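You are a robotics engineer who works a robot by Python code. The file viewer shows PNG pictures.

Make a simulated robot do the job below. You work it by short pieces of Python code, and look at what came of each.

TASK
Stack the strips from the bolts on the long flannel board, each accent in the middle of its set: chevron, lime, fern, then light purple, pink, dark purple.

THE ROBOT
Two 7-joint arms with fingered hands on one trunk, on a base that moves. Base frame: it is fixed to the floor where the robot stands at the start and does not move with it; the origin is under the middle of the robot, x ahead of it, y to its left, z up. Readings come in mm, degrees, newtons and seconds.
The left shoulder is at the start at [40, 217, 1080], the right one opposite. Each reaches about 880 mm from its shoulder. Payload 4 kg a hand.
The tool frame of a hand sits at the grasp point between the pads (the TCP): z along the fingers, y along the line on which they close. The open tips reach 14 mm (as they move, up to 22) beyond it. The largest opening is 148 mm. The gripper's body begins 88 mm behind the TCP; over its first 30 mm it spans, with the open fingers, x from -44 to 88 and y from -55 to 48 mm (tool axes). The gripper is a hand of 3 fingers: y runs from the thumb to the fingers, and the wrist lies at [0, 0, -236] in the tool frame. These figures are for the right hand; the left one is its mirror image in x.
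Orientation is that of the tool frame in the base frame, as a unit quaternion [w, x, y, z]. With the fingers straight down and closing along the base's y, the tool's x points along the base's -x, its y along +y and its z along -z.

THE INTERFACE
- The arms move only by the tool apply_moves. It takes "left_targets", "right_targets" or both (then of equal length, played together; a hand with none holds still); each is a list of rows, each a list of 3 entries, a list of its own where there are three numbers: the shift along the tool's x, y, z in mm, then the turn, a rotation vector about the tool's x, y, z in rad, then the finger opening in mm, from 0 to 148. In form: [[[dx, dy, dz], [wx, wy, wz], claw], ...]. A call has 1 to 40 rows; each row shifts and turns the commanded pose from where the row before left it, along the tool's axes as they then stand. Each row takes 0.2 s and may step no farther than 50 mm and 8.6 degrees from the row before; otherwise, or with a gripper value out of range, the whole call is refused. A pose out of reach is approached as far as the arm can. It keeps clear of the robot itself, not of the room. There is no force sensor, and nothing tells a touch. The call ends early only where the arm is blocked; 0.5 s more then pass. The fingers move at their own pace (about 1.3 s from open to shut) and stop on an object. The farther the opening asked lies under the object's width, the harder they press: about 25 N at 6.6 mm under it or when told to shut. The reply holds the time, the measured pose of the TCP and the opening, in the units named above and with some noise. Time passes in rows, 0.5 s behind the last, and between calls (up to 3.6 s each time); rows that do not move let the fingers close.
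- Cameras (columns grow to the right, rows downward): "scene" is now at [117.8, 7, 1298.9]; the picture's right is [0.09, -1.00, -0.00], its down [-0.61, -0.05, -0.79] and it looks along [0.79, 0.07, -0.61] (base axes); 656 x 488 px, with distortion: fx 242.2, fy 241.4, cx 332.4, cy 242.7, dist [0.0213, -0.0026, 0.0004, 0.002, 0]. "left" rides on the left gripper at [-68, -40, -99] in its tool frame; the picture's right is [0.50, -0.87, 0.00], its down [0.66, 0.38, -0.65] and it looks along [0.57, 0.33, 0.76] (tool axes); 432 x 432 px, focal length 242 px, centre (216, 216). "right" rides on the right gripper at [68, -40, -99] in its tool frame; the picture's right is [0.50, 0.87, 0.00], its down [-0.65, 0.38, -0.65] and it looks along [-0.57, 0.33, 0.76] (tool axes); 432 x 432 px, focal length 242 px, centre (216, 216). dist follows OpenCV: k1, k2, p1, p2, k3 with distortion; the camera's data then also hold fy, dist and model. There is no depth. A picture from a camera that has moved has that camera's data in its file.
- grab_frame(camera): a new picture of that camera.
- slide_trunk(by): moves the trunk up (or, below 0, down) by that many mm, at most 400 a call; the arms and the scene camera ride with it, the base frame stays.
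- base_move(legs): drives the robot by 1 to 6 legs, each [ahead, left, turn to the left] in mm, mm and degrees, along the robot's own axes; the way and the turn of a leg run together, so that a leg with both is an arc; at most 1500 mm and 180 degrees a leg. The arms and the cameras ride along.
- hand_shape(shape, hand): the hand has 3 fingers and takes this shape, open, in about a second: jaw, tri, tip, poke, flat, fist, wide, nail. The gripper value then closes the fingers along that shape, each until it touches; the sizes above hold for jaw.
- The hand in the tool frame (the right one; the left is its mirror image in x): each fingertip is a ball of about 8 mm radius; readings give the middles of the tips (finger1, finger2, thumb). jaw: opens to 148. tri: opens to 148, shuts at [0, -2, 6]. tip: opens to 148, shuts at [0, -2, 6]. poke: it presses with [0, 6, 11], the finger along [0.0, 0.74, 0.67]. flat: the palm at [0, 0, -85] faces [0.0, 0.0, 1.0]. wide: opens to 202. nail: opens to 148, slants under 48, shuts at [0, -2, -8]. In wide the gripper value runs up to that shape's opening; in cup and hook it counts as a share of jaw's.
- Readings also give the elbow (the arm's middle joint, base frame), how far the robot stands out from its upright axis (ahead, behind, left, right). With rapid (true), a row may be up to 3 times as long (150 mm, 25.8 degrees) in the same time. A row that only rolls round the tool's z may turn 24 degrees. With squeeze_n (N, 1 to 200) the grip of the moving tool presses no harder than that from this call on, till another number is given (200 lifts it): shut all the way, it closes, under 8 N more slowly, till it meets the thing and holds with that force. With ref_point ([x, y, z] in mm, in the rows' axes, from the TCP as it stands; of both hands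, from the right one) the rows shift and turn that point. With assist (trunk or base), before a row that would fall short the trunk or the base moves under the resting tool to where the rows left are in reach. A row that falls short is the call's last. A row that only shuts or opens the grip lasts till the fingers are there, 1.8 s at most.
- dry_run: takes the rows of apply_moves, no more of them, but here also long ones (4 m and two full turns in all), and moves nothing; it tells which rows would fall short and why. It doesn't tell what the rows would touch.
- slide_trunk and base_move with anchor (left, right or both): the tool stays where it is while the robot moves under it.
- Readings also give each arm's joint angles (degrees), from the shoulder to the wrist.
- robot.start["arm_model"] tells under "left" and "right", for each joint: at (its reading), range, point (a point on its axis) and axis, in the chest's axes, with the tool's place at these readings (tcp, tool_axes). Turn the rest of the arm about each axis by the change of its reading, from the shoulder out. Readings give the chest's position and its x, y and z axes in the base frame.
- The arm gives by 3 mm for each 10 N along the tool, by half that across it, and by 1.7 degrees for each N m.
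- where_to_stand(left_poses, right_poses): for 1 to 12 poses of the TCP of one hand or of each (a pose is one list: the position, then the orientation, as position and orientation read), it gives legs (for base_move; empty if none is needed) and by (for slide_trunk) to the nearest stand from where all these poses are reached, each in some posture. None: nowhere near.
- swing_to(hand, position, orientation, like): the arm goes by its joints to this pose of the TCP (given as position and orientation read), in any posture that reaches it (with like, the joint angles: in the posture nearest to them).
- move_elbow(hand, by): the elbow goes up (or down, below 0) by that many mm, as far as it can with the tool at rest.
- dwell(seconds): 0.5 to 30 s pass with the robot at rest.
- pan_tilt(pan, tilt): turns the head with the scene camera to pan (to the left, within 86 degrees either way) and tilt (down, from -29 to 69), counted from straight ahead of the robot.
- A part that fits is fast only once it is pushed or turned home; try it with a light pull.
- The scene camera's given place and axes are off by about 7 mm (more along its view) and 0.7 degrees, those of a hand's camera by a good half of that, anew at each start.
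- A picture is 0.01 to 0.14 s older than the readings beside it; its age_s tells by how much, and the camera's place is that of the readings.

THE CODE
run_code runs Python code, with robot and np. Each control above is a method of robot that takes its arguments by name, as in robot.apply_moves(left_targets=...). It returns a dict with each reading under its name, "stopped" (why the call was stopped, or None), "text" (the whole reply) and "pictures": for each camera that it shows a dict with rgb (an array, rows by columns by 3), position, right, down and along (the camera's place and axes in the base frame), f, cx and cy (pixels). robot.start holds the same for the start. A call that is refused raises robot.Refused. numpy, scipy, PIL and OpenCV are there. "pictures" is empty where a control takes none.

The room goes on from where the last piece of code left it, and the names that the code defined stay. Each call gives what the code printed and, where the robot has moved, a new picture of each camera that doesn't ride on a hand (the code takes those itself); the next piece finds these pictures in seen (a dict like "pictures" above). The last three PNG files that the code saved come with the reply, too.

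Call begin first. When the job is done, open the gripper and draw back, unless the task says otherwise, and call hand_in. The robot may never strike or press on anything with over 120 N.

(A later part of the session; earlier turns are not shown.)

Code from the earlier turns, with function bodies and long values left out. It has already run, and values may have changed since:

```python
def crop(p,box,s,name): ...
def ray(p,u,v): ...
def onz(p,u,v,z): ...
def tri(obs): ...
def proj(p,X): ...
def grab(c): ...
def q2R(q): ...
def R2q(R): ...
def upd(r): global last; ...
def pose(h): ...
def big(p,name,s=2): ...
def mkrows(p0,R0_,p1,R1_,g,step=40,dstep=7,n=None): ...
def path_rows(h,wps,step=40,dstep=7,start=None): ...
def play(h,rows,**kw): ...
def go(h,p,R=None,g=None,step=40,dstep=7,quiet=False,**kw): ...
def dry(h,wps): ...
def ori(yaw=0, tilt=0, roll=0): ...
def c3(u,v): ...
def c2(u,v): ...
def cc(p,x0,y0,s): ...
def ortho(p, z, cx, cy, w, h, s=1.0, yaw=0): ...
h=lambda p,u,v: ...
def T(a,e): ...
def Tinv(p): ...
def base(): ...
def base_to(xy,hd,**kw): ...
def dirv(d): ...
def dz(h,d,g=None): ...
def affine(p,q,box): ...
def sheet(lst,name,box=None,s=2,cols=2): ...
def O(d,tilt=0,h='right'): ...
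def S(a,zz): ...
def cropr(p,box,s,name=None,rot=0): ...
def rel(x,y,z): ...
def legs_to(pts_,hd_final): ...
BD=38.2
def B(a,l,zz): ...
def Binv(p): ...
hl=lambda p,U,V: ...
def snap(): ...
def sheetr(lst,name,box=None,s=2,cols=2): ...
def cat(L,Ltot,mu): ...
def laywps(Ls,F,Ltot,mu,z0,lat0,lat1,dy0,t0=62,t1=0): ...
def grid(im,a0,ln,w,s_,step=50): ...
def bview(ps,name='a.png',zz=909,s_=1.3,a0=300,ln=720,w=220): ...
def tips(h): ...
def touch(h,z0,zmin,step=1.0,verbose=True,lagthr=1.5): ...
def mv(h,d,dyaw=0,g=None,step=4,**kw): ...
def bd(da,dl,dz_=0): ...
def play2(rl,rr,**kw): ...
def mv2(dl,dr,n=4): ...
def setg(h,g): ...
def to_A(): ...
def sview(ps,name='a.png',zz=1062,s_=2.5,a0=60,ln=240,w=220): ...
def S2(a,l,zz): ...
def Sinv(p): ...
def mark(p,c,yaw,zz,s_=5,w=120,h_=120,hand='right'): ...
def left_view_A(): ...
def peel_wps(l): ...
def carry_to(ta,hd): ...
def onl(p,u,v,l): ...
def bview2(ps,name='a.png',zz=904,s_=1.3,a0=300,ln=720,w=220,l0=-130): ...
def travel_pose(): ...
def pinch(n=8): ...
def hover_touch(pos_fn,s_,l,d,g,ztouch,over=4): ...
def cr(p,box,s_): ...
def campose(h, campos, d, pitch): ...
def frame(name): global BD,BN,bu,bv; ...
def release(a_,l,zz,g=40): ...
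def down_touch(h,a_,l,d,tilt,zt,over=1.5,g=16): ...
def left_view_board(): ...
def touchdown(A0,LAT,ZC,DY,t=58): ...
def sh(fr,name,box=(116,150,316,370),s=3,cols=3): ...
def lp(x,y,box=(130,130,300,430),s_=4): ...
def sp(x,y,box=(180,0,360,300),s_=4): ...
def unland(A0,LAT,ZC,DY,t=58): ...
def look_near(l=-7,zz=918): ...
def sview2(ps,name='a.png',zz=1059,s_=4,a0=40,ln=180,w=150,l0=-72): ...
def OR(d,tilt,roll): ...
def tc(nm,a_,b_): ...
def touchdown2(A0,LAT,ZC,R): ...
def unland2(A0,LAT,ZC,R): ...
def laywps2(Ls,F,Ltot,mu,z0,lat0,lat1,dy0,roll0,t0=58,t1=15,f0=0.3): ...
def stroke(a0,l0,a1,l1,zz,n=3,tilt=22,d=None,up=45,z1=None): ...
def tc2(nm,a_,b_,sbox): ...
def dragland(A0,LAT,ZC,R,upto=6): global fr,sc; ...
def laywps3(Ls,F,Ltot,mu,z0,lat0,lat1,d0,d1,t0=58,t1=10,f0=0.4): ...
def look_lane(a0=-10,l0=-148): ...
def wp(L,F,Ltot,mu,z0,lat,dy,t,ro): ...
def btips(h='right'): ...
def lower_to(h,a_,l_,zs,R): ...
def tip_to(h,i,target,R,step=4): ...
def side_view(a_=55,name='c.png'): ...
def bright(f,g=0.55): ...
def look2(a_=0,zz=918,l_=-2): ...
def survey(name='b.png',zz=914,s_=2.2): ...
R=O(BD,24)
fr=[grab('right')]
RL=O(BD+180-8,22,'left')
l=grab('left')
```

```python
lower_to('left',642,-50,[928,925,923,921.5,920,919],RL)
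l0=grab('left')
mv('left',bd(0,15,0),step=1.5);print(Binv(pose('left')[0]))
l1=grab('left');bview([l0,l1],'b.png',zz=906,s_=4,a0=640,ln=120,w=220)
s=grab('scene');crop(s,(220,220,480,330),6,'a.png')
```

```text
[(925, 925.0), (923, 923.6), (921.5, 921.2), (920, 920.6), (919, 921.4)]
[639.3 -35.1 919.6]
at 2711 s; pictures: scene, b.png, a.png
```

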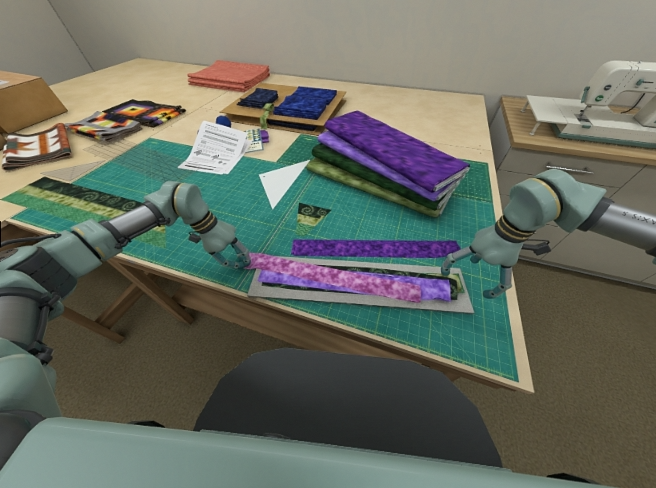

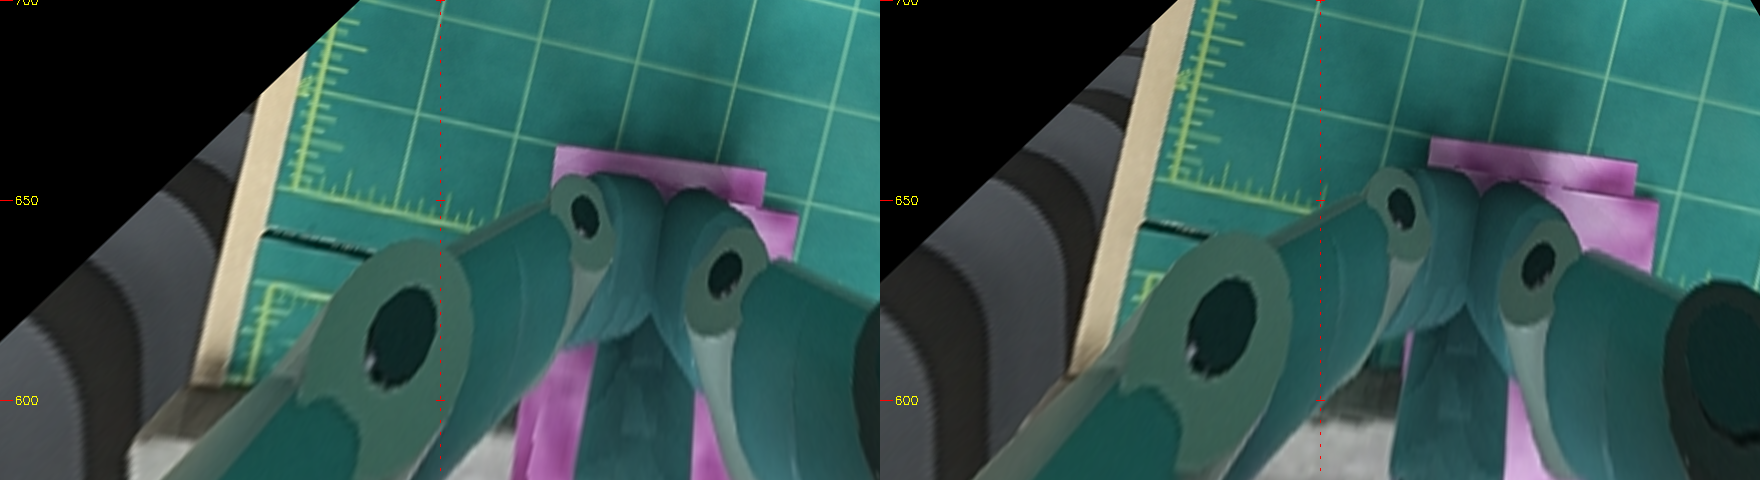

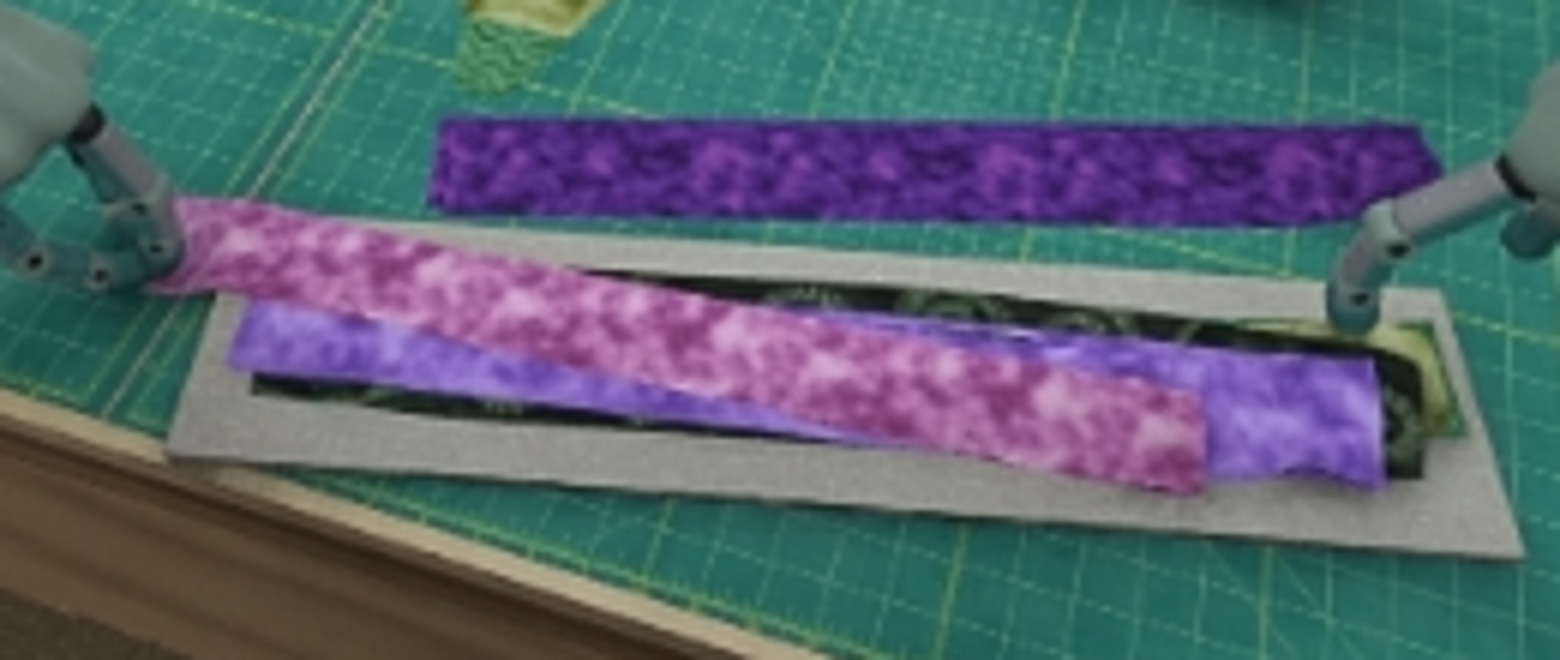

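```python
dz('left',-1.8);print(btips('left'))
l0=grab('left')
mv('left',bd(0,10,0),step=1.5);print(Binv(pose('left')[0]))
l1=grab('left');bview([l0,l1],'b.png',zz=906,s_=4,a0=640,ln=120,w=220)
s=grab('scene');crop(s,(220,220,480,330),6,'a.png')
```

```text
[array([639.6, -30.5, 911.4]), array([632.2, -34.3, 914.4]), array([639.8, -41.6, 912.5])]
[640.6 -26.5 919.1]
at 2714 s; pictures: scene, b.png, a.png
```

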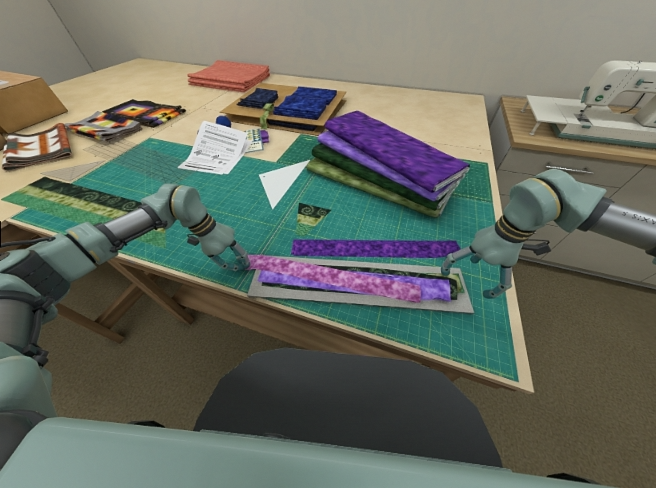

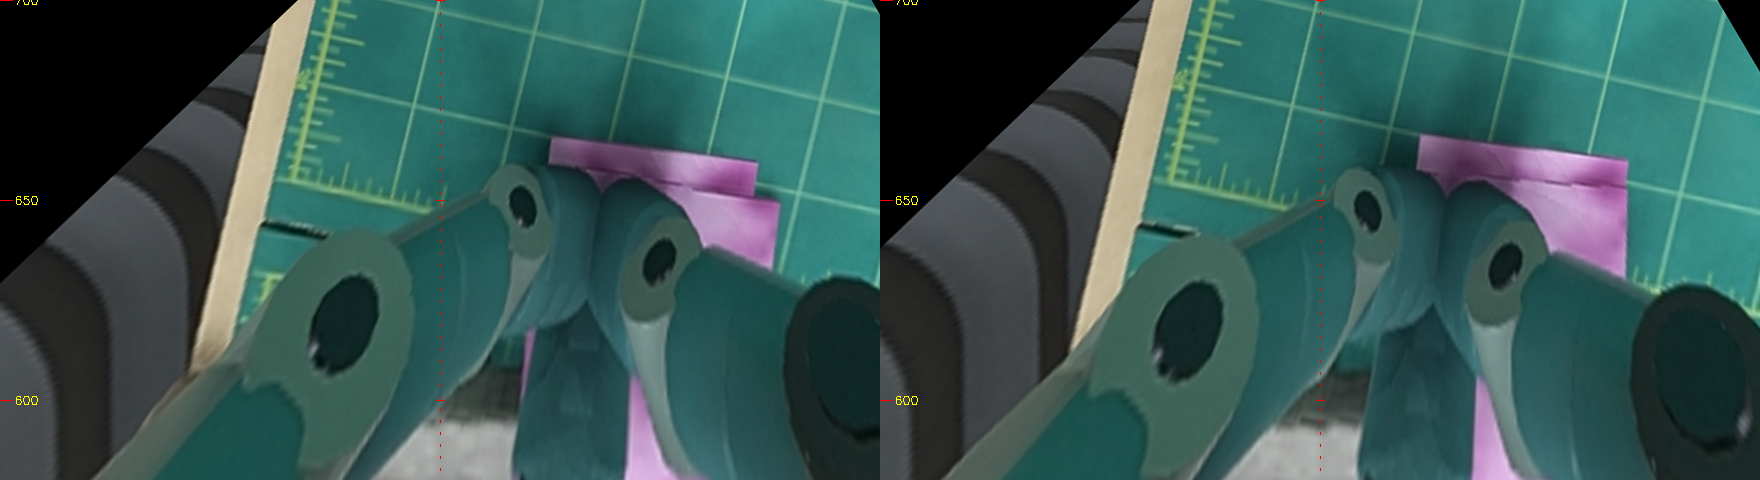

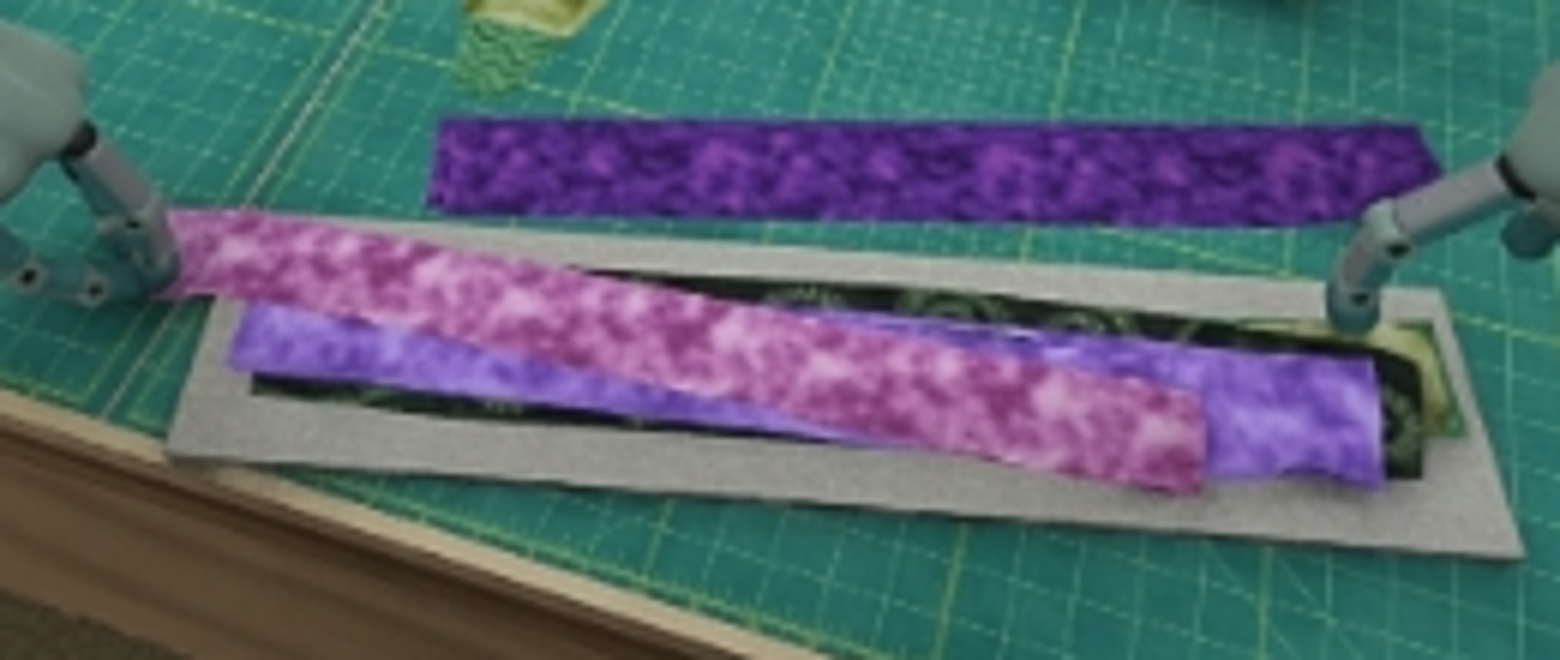

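```python
mv('left',bd(1,6,0),step=1.5);print(Binv(pose('left')[0]))
l0=grab('left')
mv('left',bd(1,6,0),step=1.5);print(Binv(pose('left')[0]))
l1=grab('left');bview([l0,l1],'b.png',zz=906,s_=4,a0=640,ln=120,w=220)
s=grab('scene');crop(s,(220,220,480,330),6,'a.png')
```

```text
[641.1 -19.8 918.3]
[640.6 -14.7 919.2]
at 2716 s; pictures: scene, b.png, a.png
```

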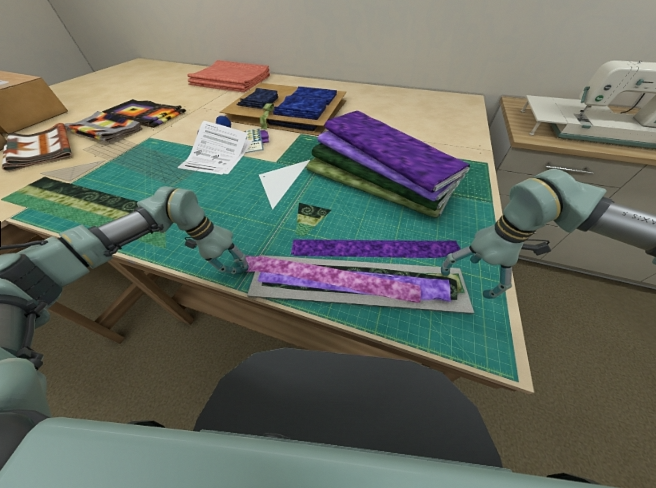

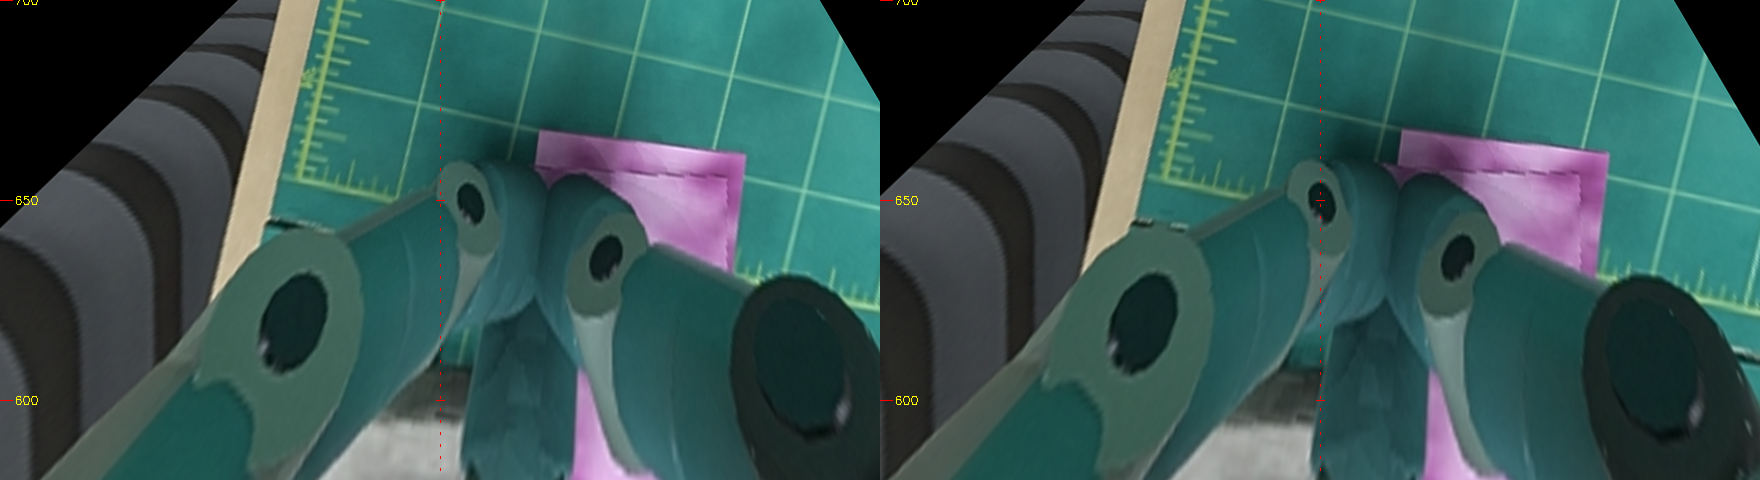

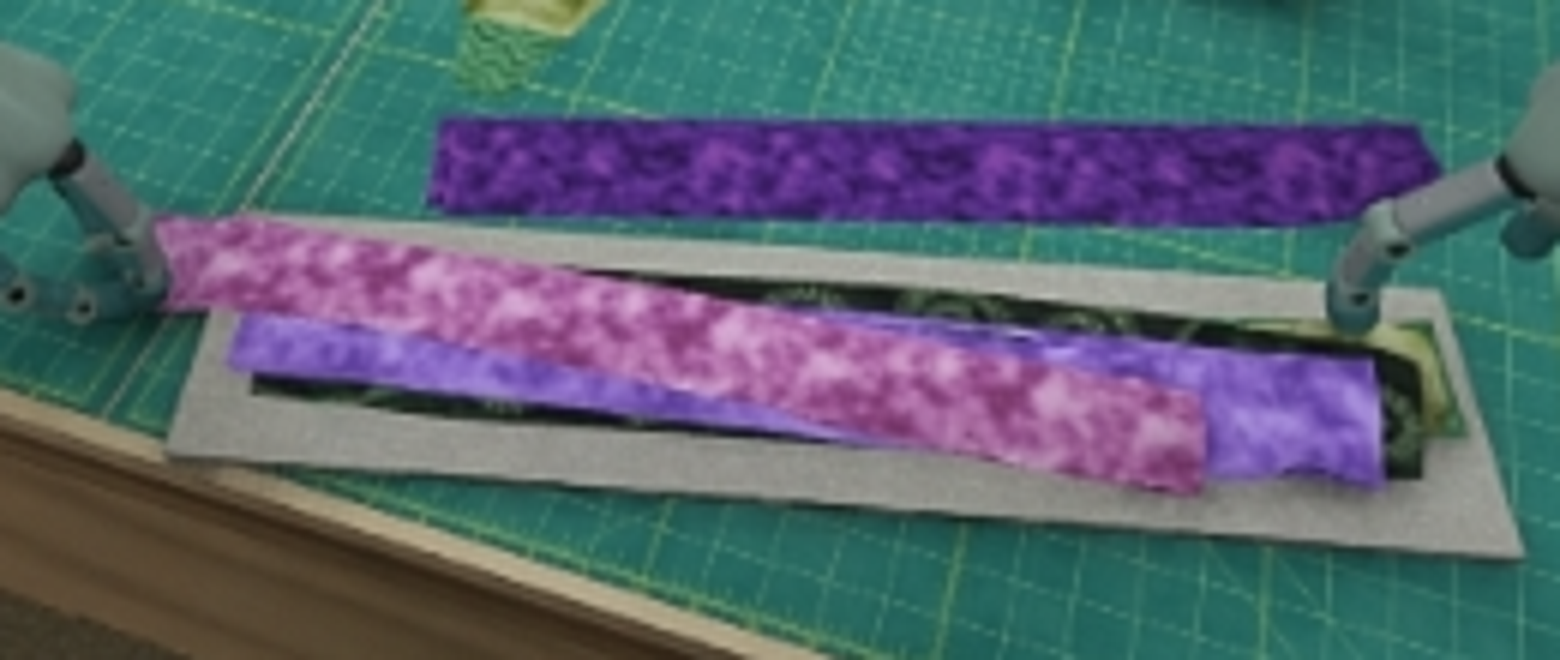

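```python
mv('left',[0,0,14],step=3)
go('left',B(658,-42,930),RL,step=5,quiet=True)
lower_to('left',658,-42,[924,921.5,920,918.5,917.3],RL);print(btips('left'))
l0=grab('left')
mv('left',bd(0.5,12,0),step=1.5);print(Binv(pose('left')[0]))
l1=grab('left');bview([l0,l1],'b.png',zz=906,s_=4,a0=640,ln=120,w=220)
s=grab('scene');crop(s,(220,220,480,330),6,'a.png')
```

```text
[(921.5, 920.9), (920, 919.9), (918.5, 918.6), (917.3, 918.3)]
[array([657.7, -36.6, 911.2]), array([648.5, -41.2, 914.4]), array([657.1, -48.1, 911.6])]
[659.2 -32.1 918.7]
at 2725 s; pictures: scene, b.png, a.png
```

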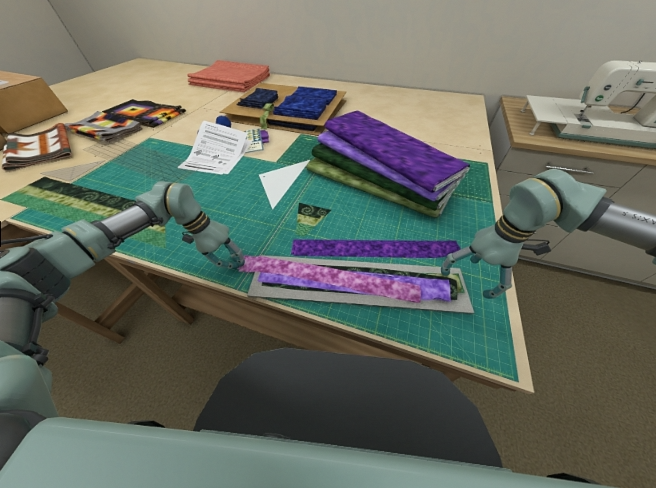

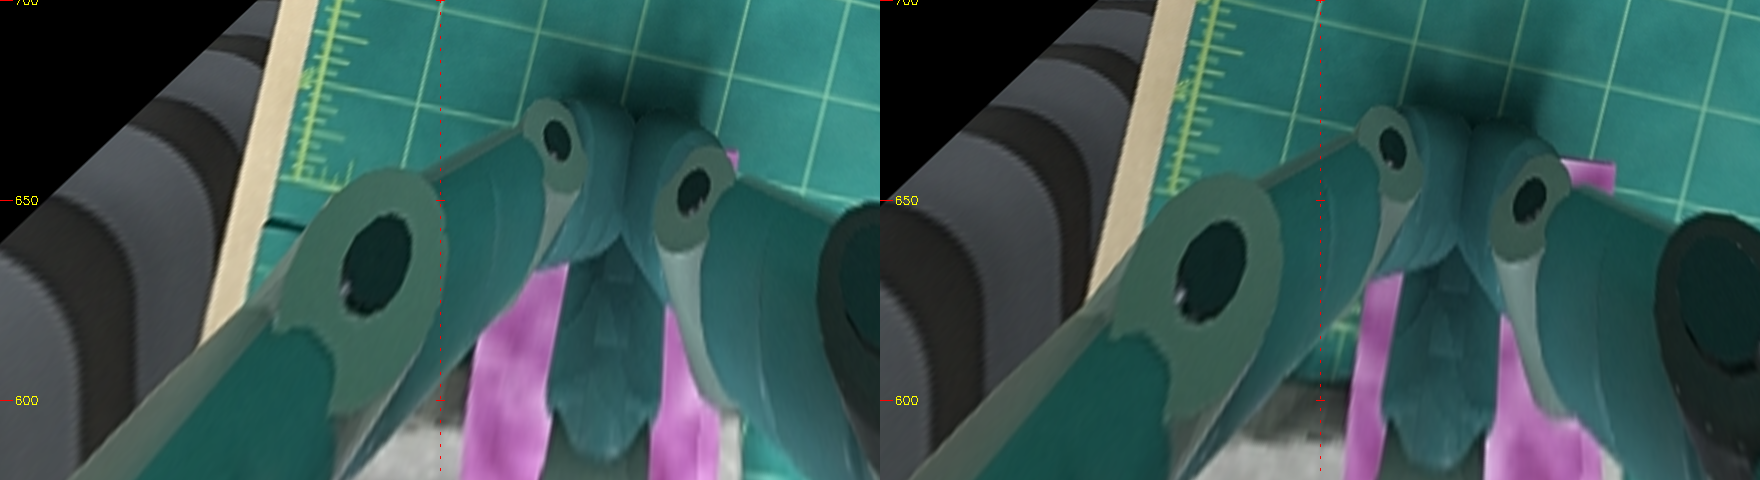

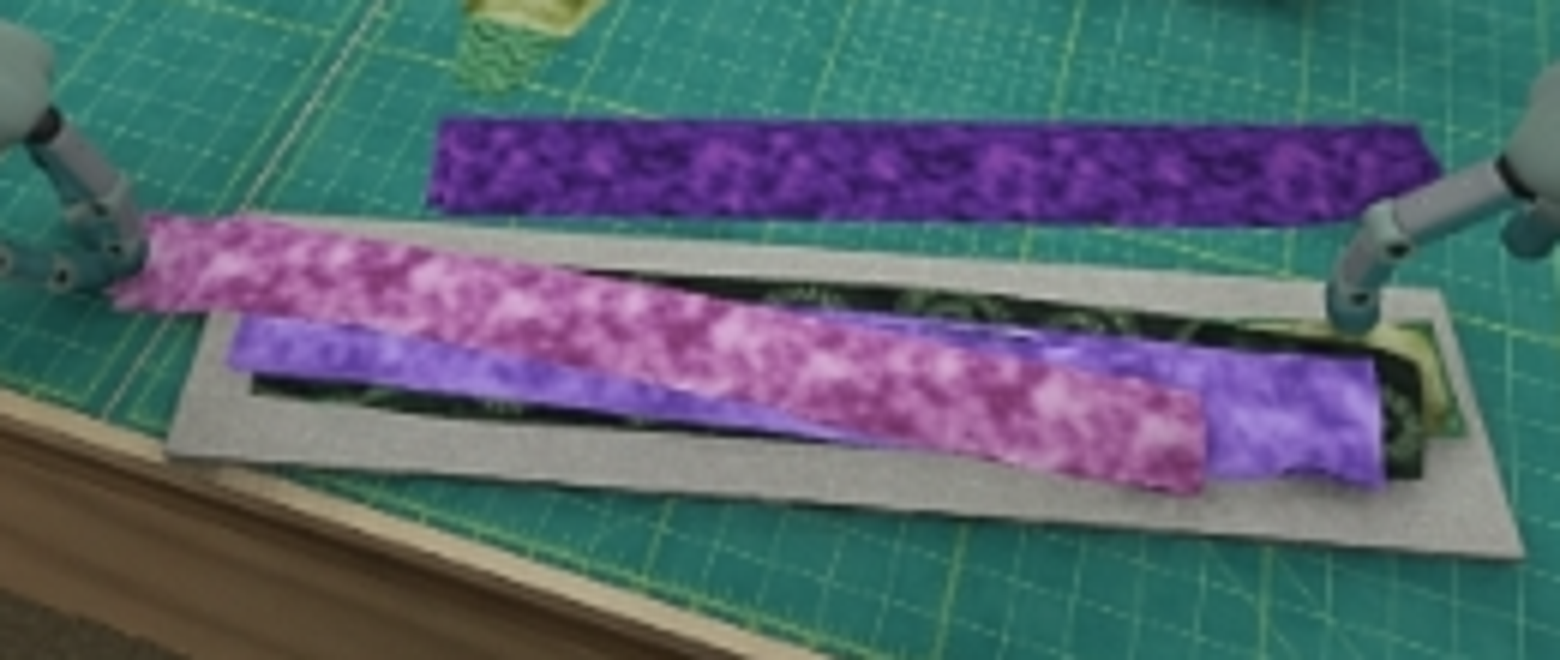

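```python
mv('left',[0,0,30],step=4)
RL=O(BD+180,22,'left')
go('left',B(540,20,950),RL,step=12,quiet=True)
lower_to('left',540,20,[934,931,929.5,928,926.5],RL);print(btips('left'))
l0=grab('left')
R=O(BD-5,24)
go('right',B(120,26,990),R,quiet=True)
play('right',[[[0,0,0],[0,0,0],0]],squeeze_n=15)
go('right',B(141,25,950),R,step=6,quiet=True);print(btips())
r0=grab('right')
sh([r0,l0],'a.png',box=(116,160,316,340),s=4,cols=2)
```

```text
[(931, 930.7), (929.5, 928.4), (928, 927.2), (926.5, 926.8)]
[array([541.2,  24.9, 919.1]), array([532.7,  18. , 923. ]), array([541.9,  13.5, 920.1])]
[array([140.2,  33. , 941.9]), array([149. ,  25.8, 946.2]), array([140. ,  22.7, 942.1])]
at 2743 s; pictures: scene, a.png
```

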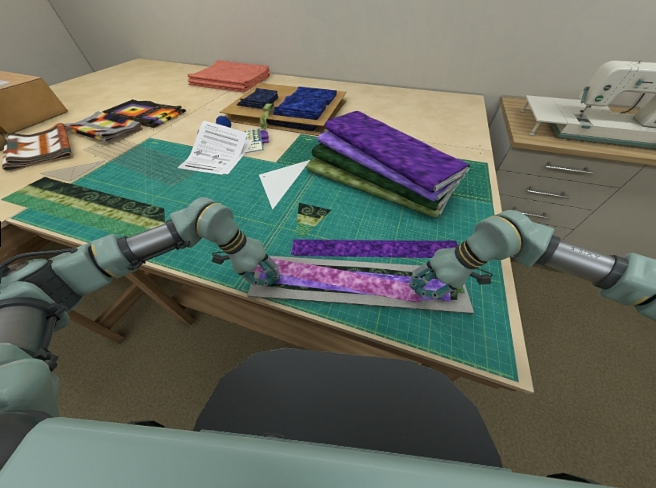

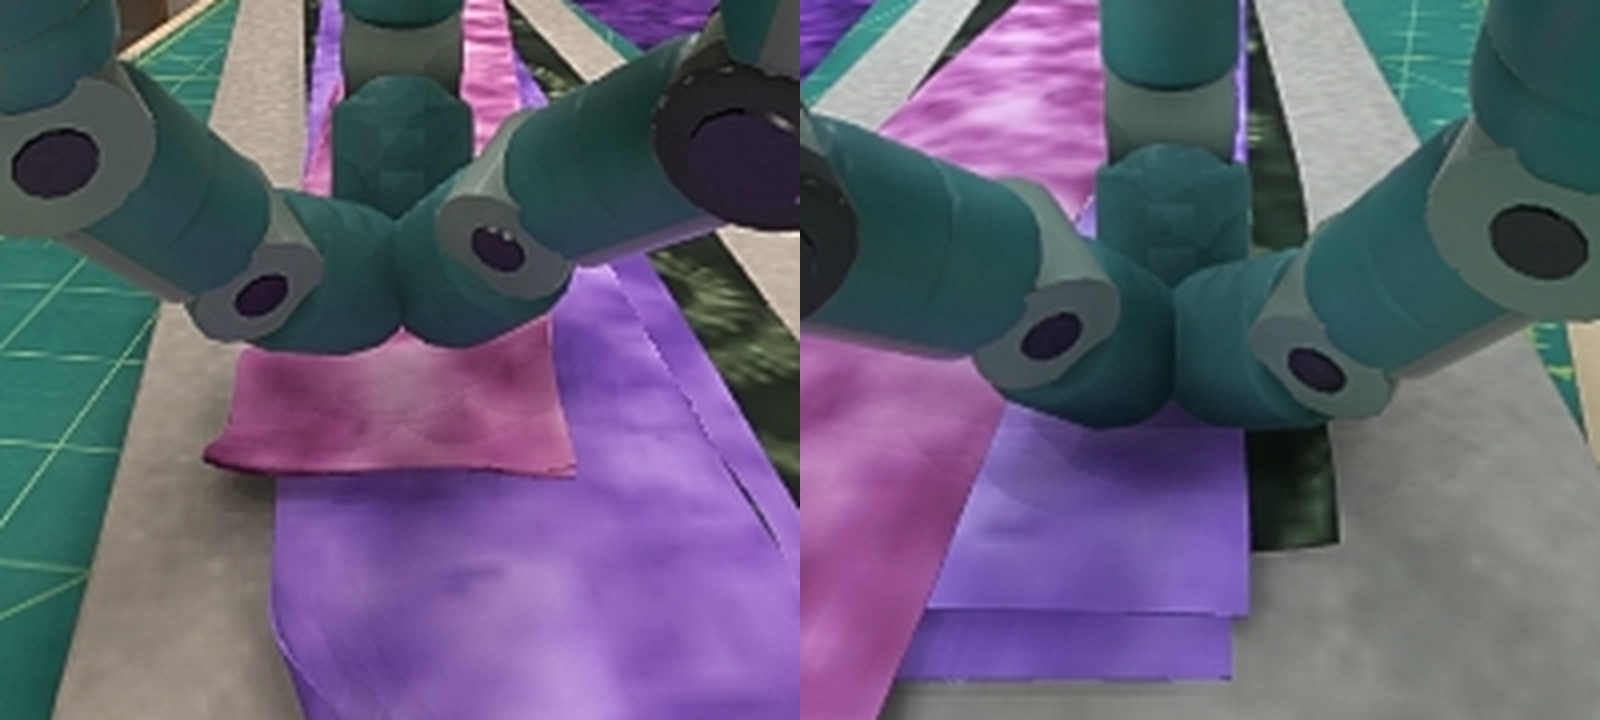

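```python
dz('left',-1.2)
lower_to('right',137,25,[936,933,931,929.5,928],R);print(btips())
fr=[grab('right')];ls=[grab('left')]
for k in range(2):
    mv('right',bd(-10,0,0),step=1.5);print(Binv(pose('right')[0]));fr.append(grab('right'));ls.append(grab('left'))
sh(fr,'a.png',box=(116,160,316,340),s=3,cols=3)
bview(ls,'b.png',zz=912,s_=3,a0=570,ln=120,w=180)
s=grab('scene');crop(s,(220,220,480,330),6,'c.png')
```

```text
[(933, 932.5), (931, 932.0), (929.5, 930.8), (928, 928.6)]
[array([138.3,  32.5, 922.2]), array([146.2,  24.6, 926.3]), array([137.3,  21.3, 922. ])]
[127.6  23.7 929.2]
[116.7  25.4 927.9]
at 2751 s; pictures: scene, a.png, b.png, c.png
```

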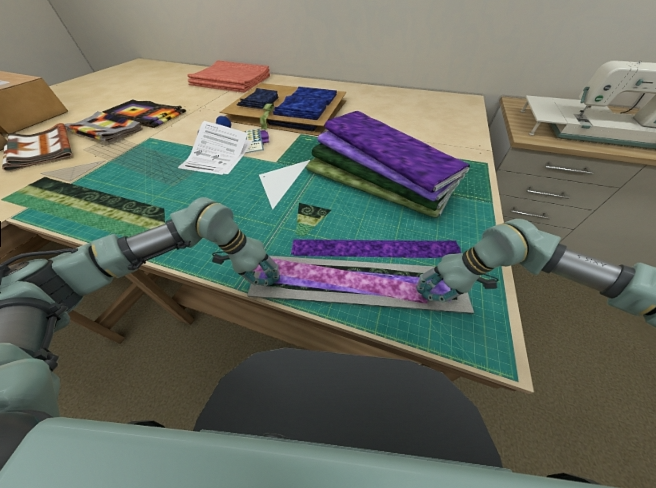

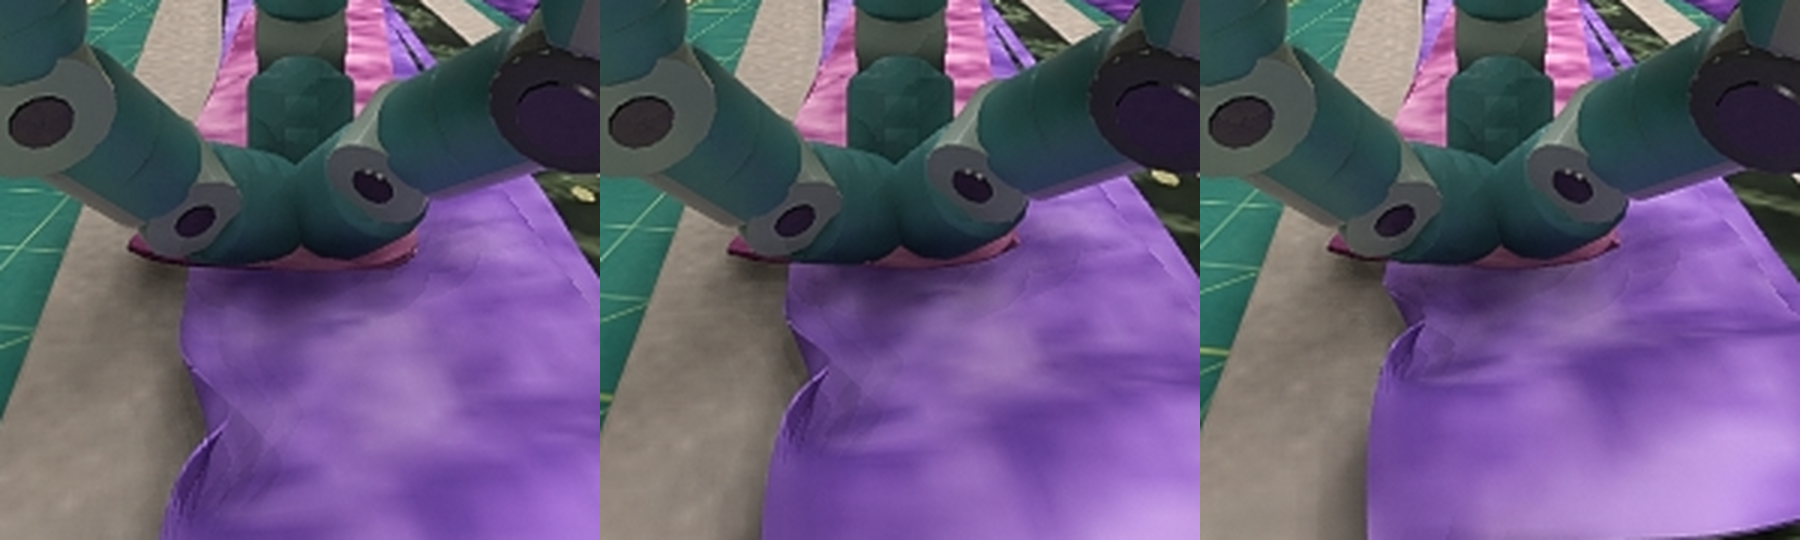

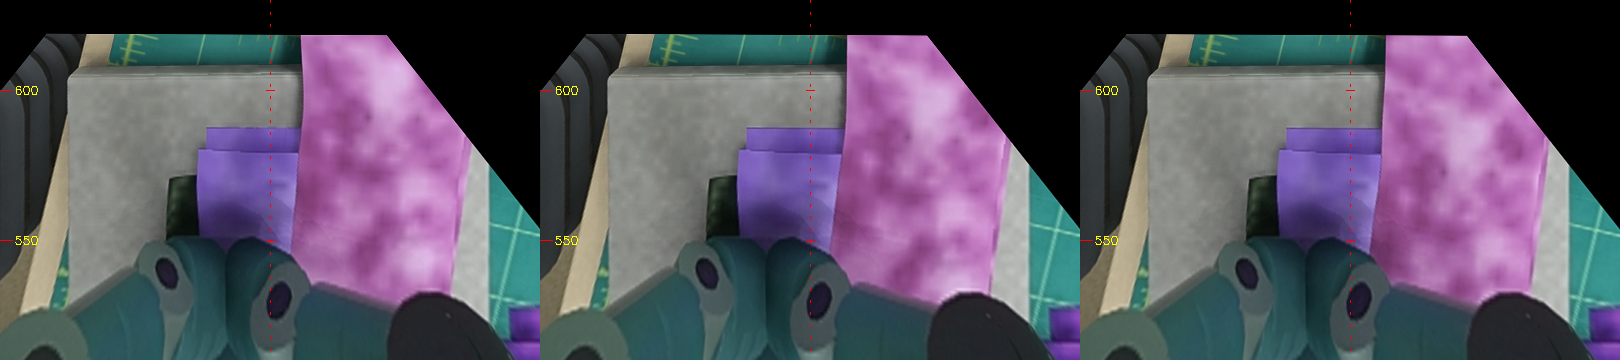

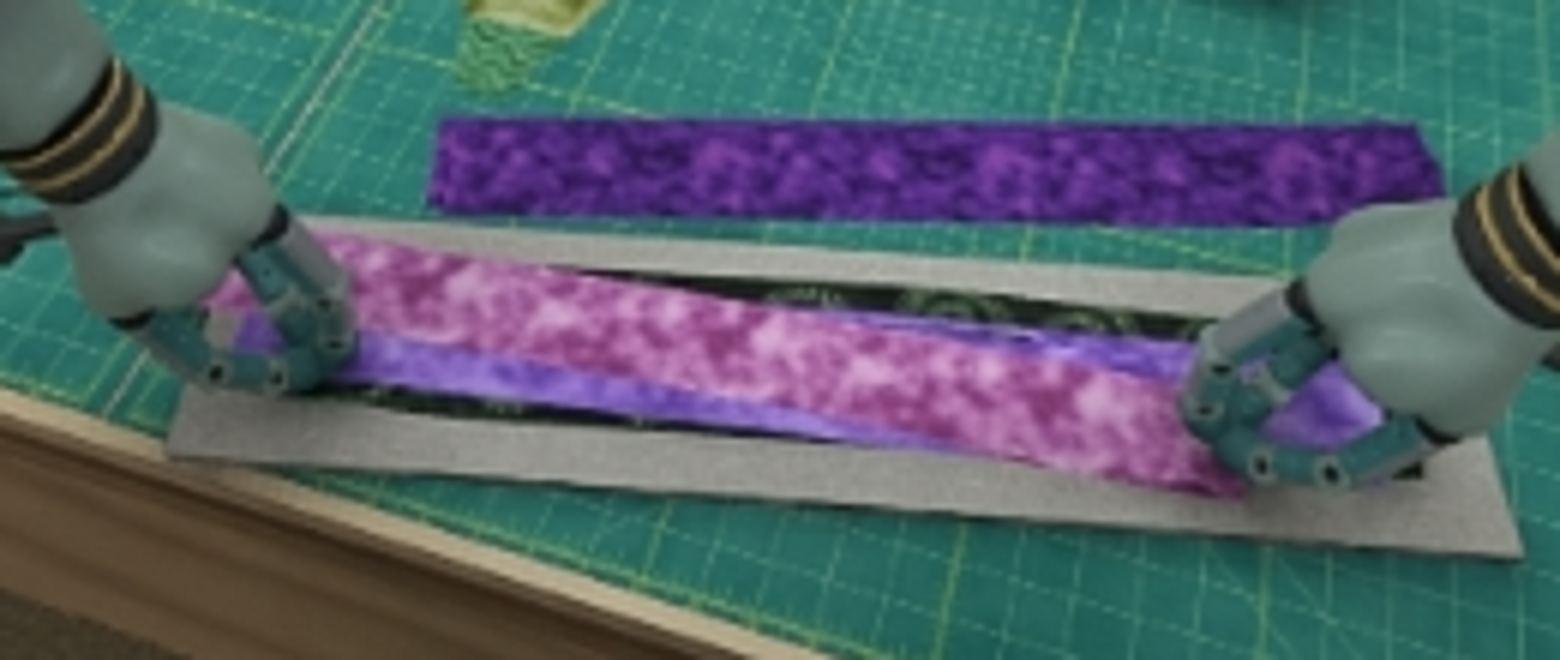

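```python
fr=[];ls=[]
for d in [(-15,-3,0),(-15,-5,0.3),(-12,-5,0.5)]:
    mv('right',bd(*d),step=1.5);print(Binv(pose('right')[0]));fr.append(grab('right'));ls.append(grab('left'))
sh(fr,'a.png',box=(116,160,316,340),s=3,cols=3)
bview(ls,'b.png',zz=912,s_=3,a0=570,ln=120,w=180)
s=grab('scene');crop(s,(220,220,480,330),6,'c.png')
```

```text
[103.9  23.  927.6]
[ 87.5  15.3 930. ]
[ 75.8  12.1 929.2]
at 2759 s; pictures: scene, a.png, b.png, c.png
```

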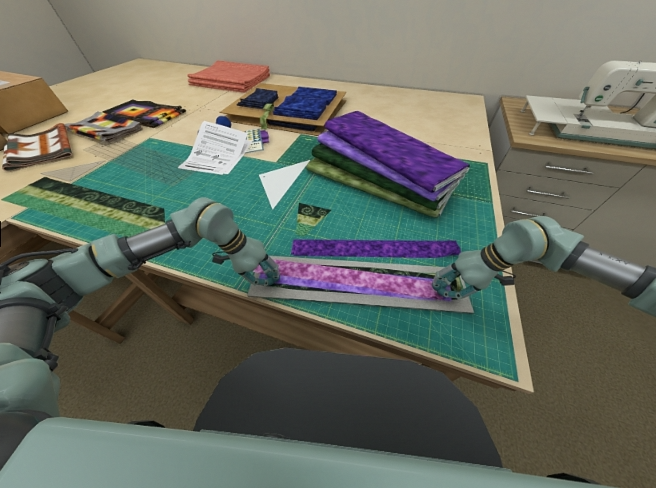

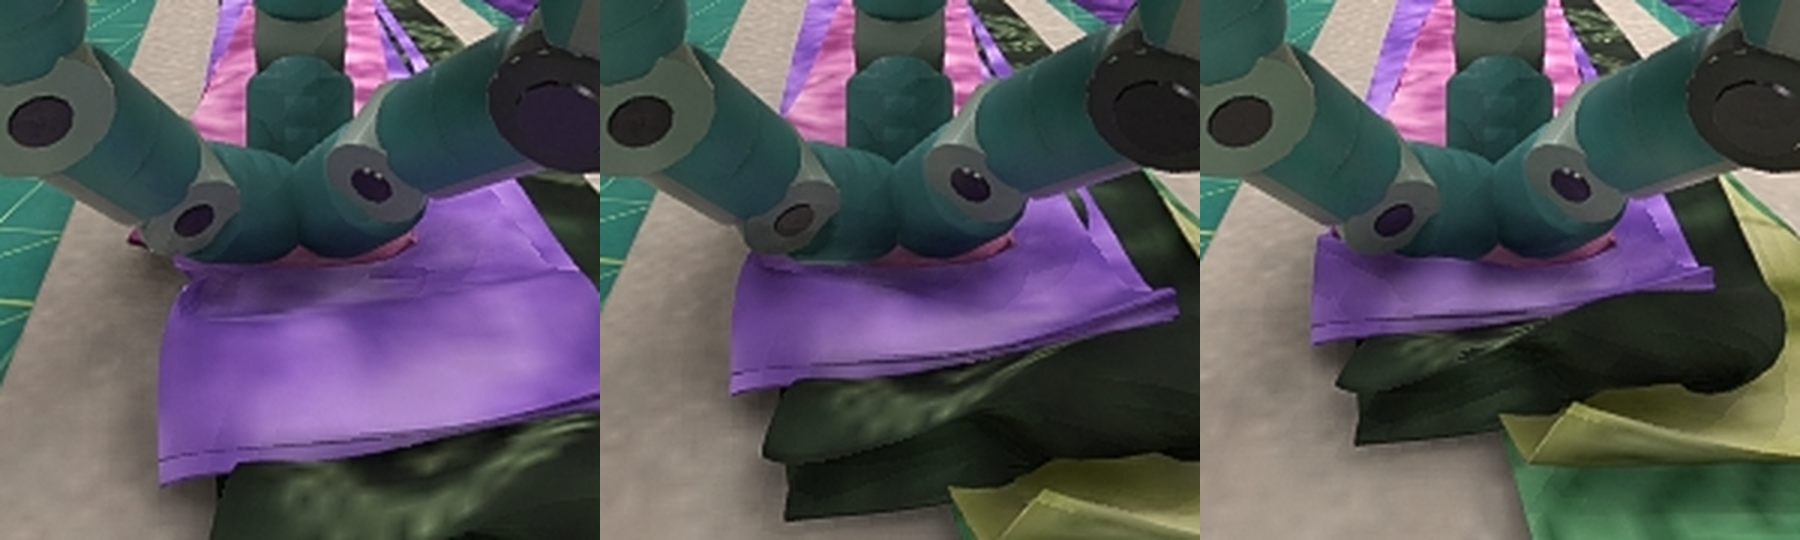

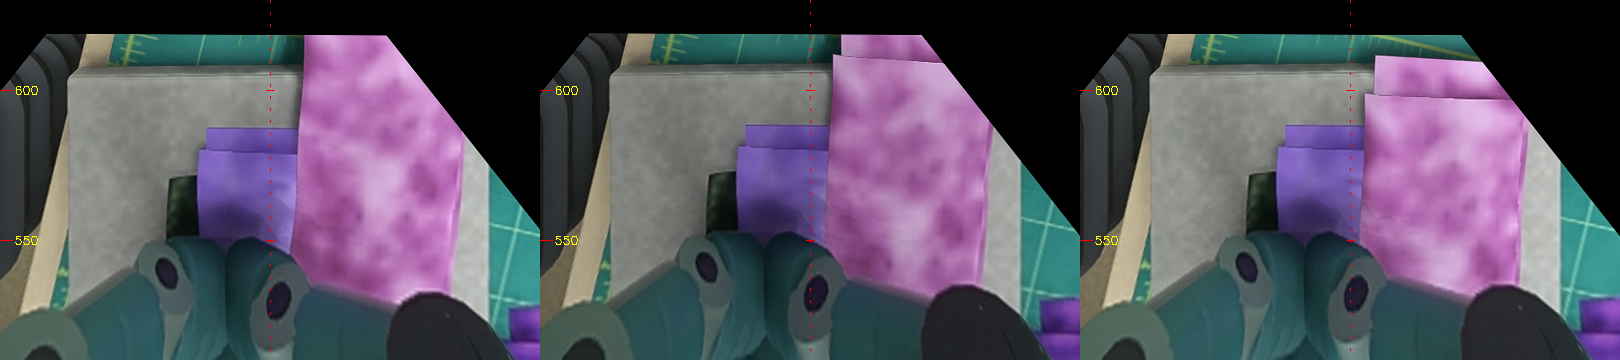

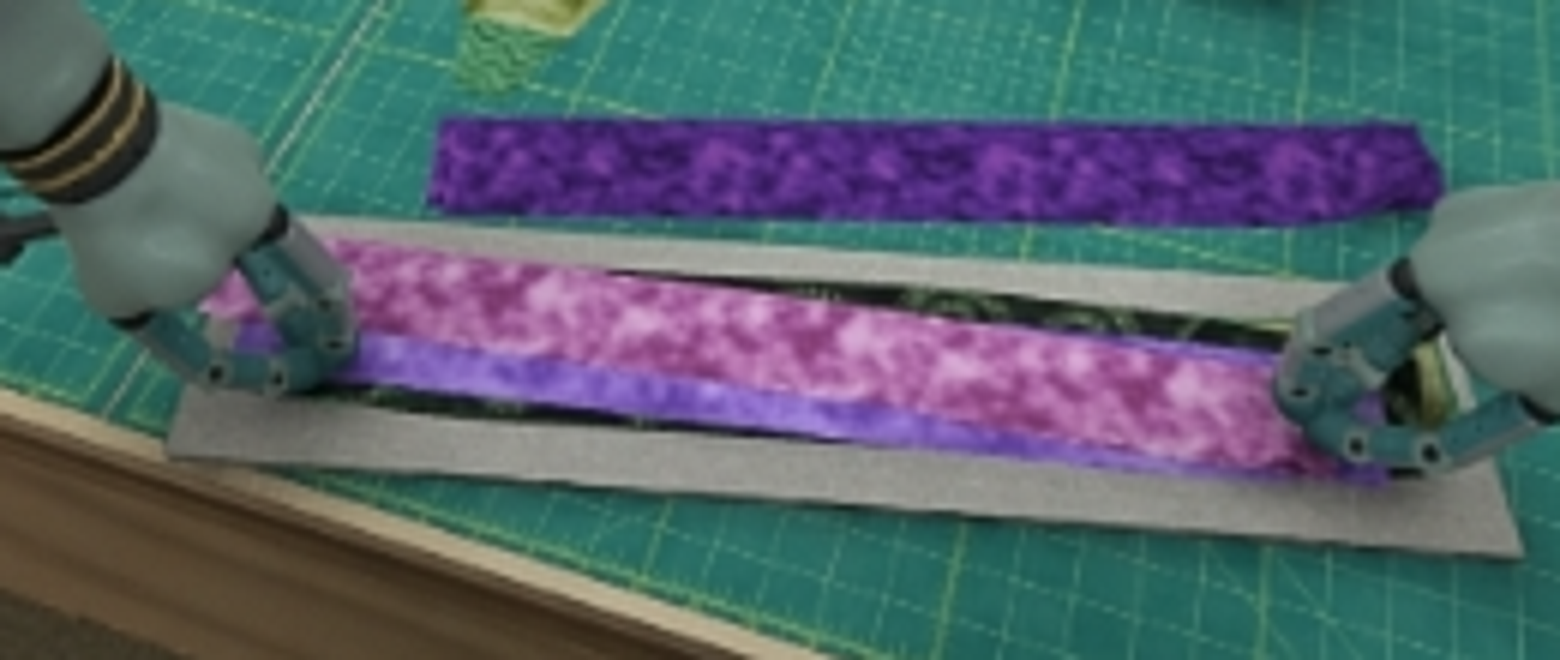

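```python
fr=[];ls=[]
for d in [(-8,-2,0.2),(-6,-1,0.5),(-6,-1,1)]:
    mv('right',bd(*d),step=1.5);print(Binv(pose('right')[0]));fr.append(grab('right'));ls.append(grab('left'))
sh([bright(f,.75) for f in fr],'a.png',box=(116,160,316,340),s=3,cols=3)
bview(ls,'b.png',zz=912,s_=3,a0=570,ln=120,w=180)
```

```text
[ 65.7   9.9 929.4]
[ 61.8   9.6 929.8]
[ 54.8   6.5 930.2]
at 2764 s; pictures: scene, a.png, b.png
```

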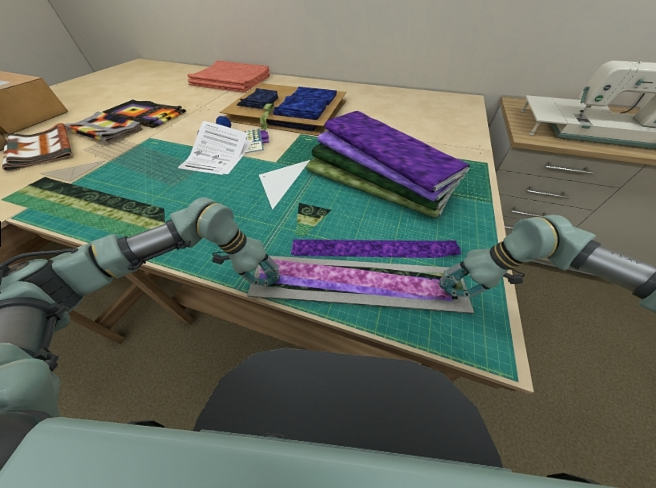

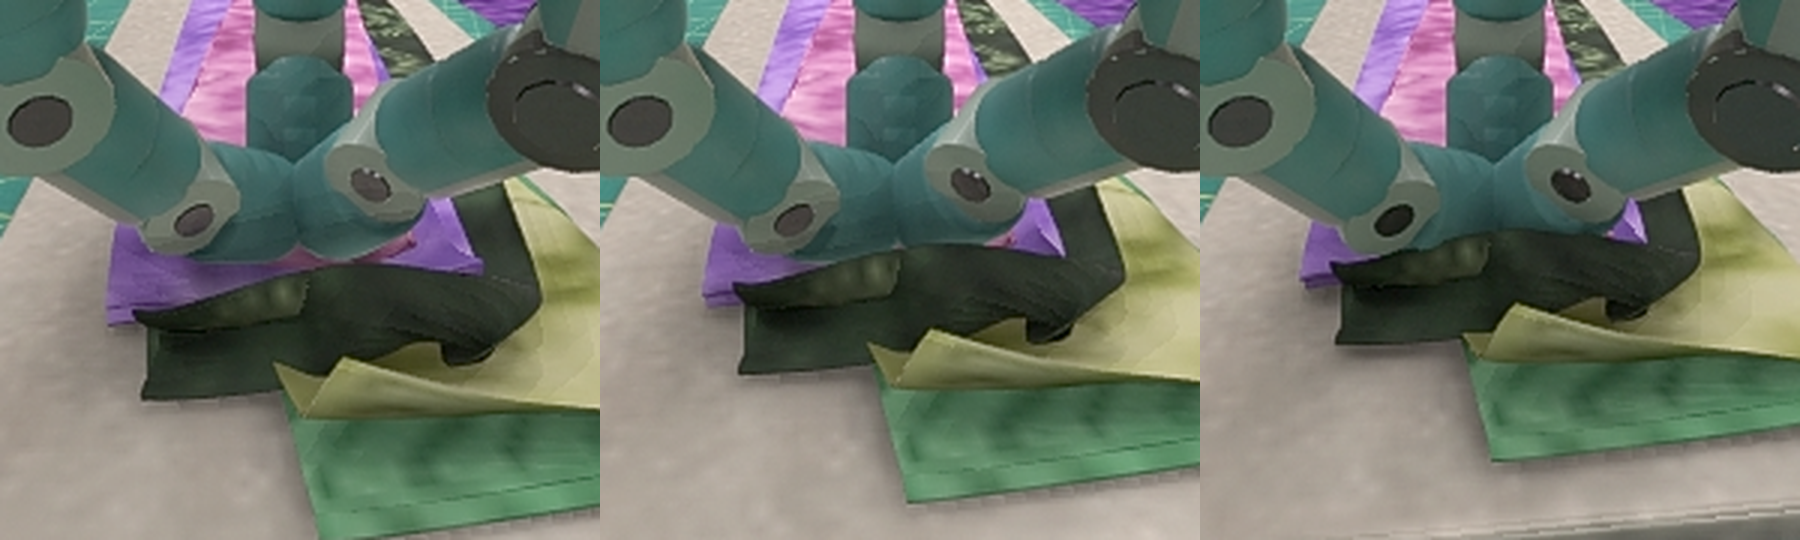

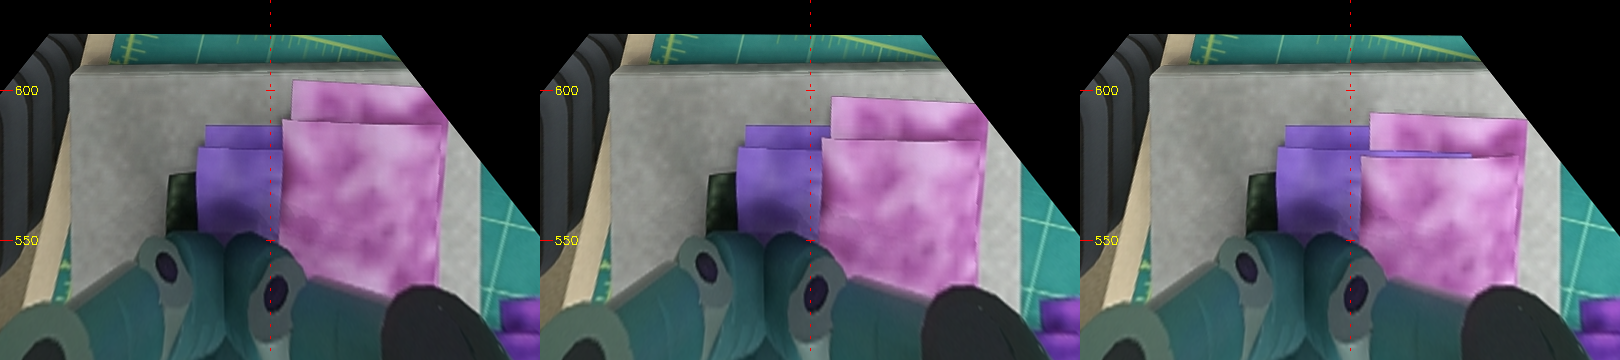

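```python
mv('left',[0,0,16],step=3)
go('left',B(582,-18,938),RL,step=6,quiet=True)
la=grab('left')
lower_to('left',582,-18,[931,928.5,927,925.8,924.8],RL);print(btips('left'))
l0=grab('left')
mv('left',bd(0,10,0),step=1.5);print(Binv(pose('left')[0]))
l1=grab('left');bview([la,l0,l1],'b.png',zz=912,s_=3,a0=570,ln=140,w=180)
s=grab('scene');crop(s,(220,220,480,330),6,'c.png')
```

```text
[(928.5, 928.5), (927, 926.9), (925.8, 926.5), (924.8, 926.5)]
[array([581.1, -13.3, 919.4]), array([571.9, -19. , 923.3]), array([581.1, -23.8, 919.8])]
[583.   -9.7 926.1]
at 2777 s; pictures: scene, b.png, c.png
```

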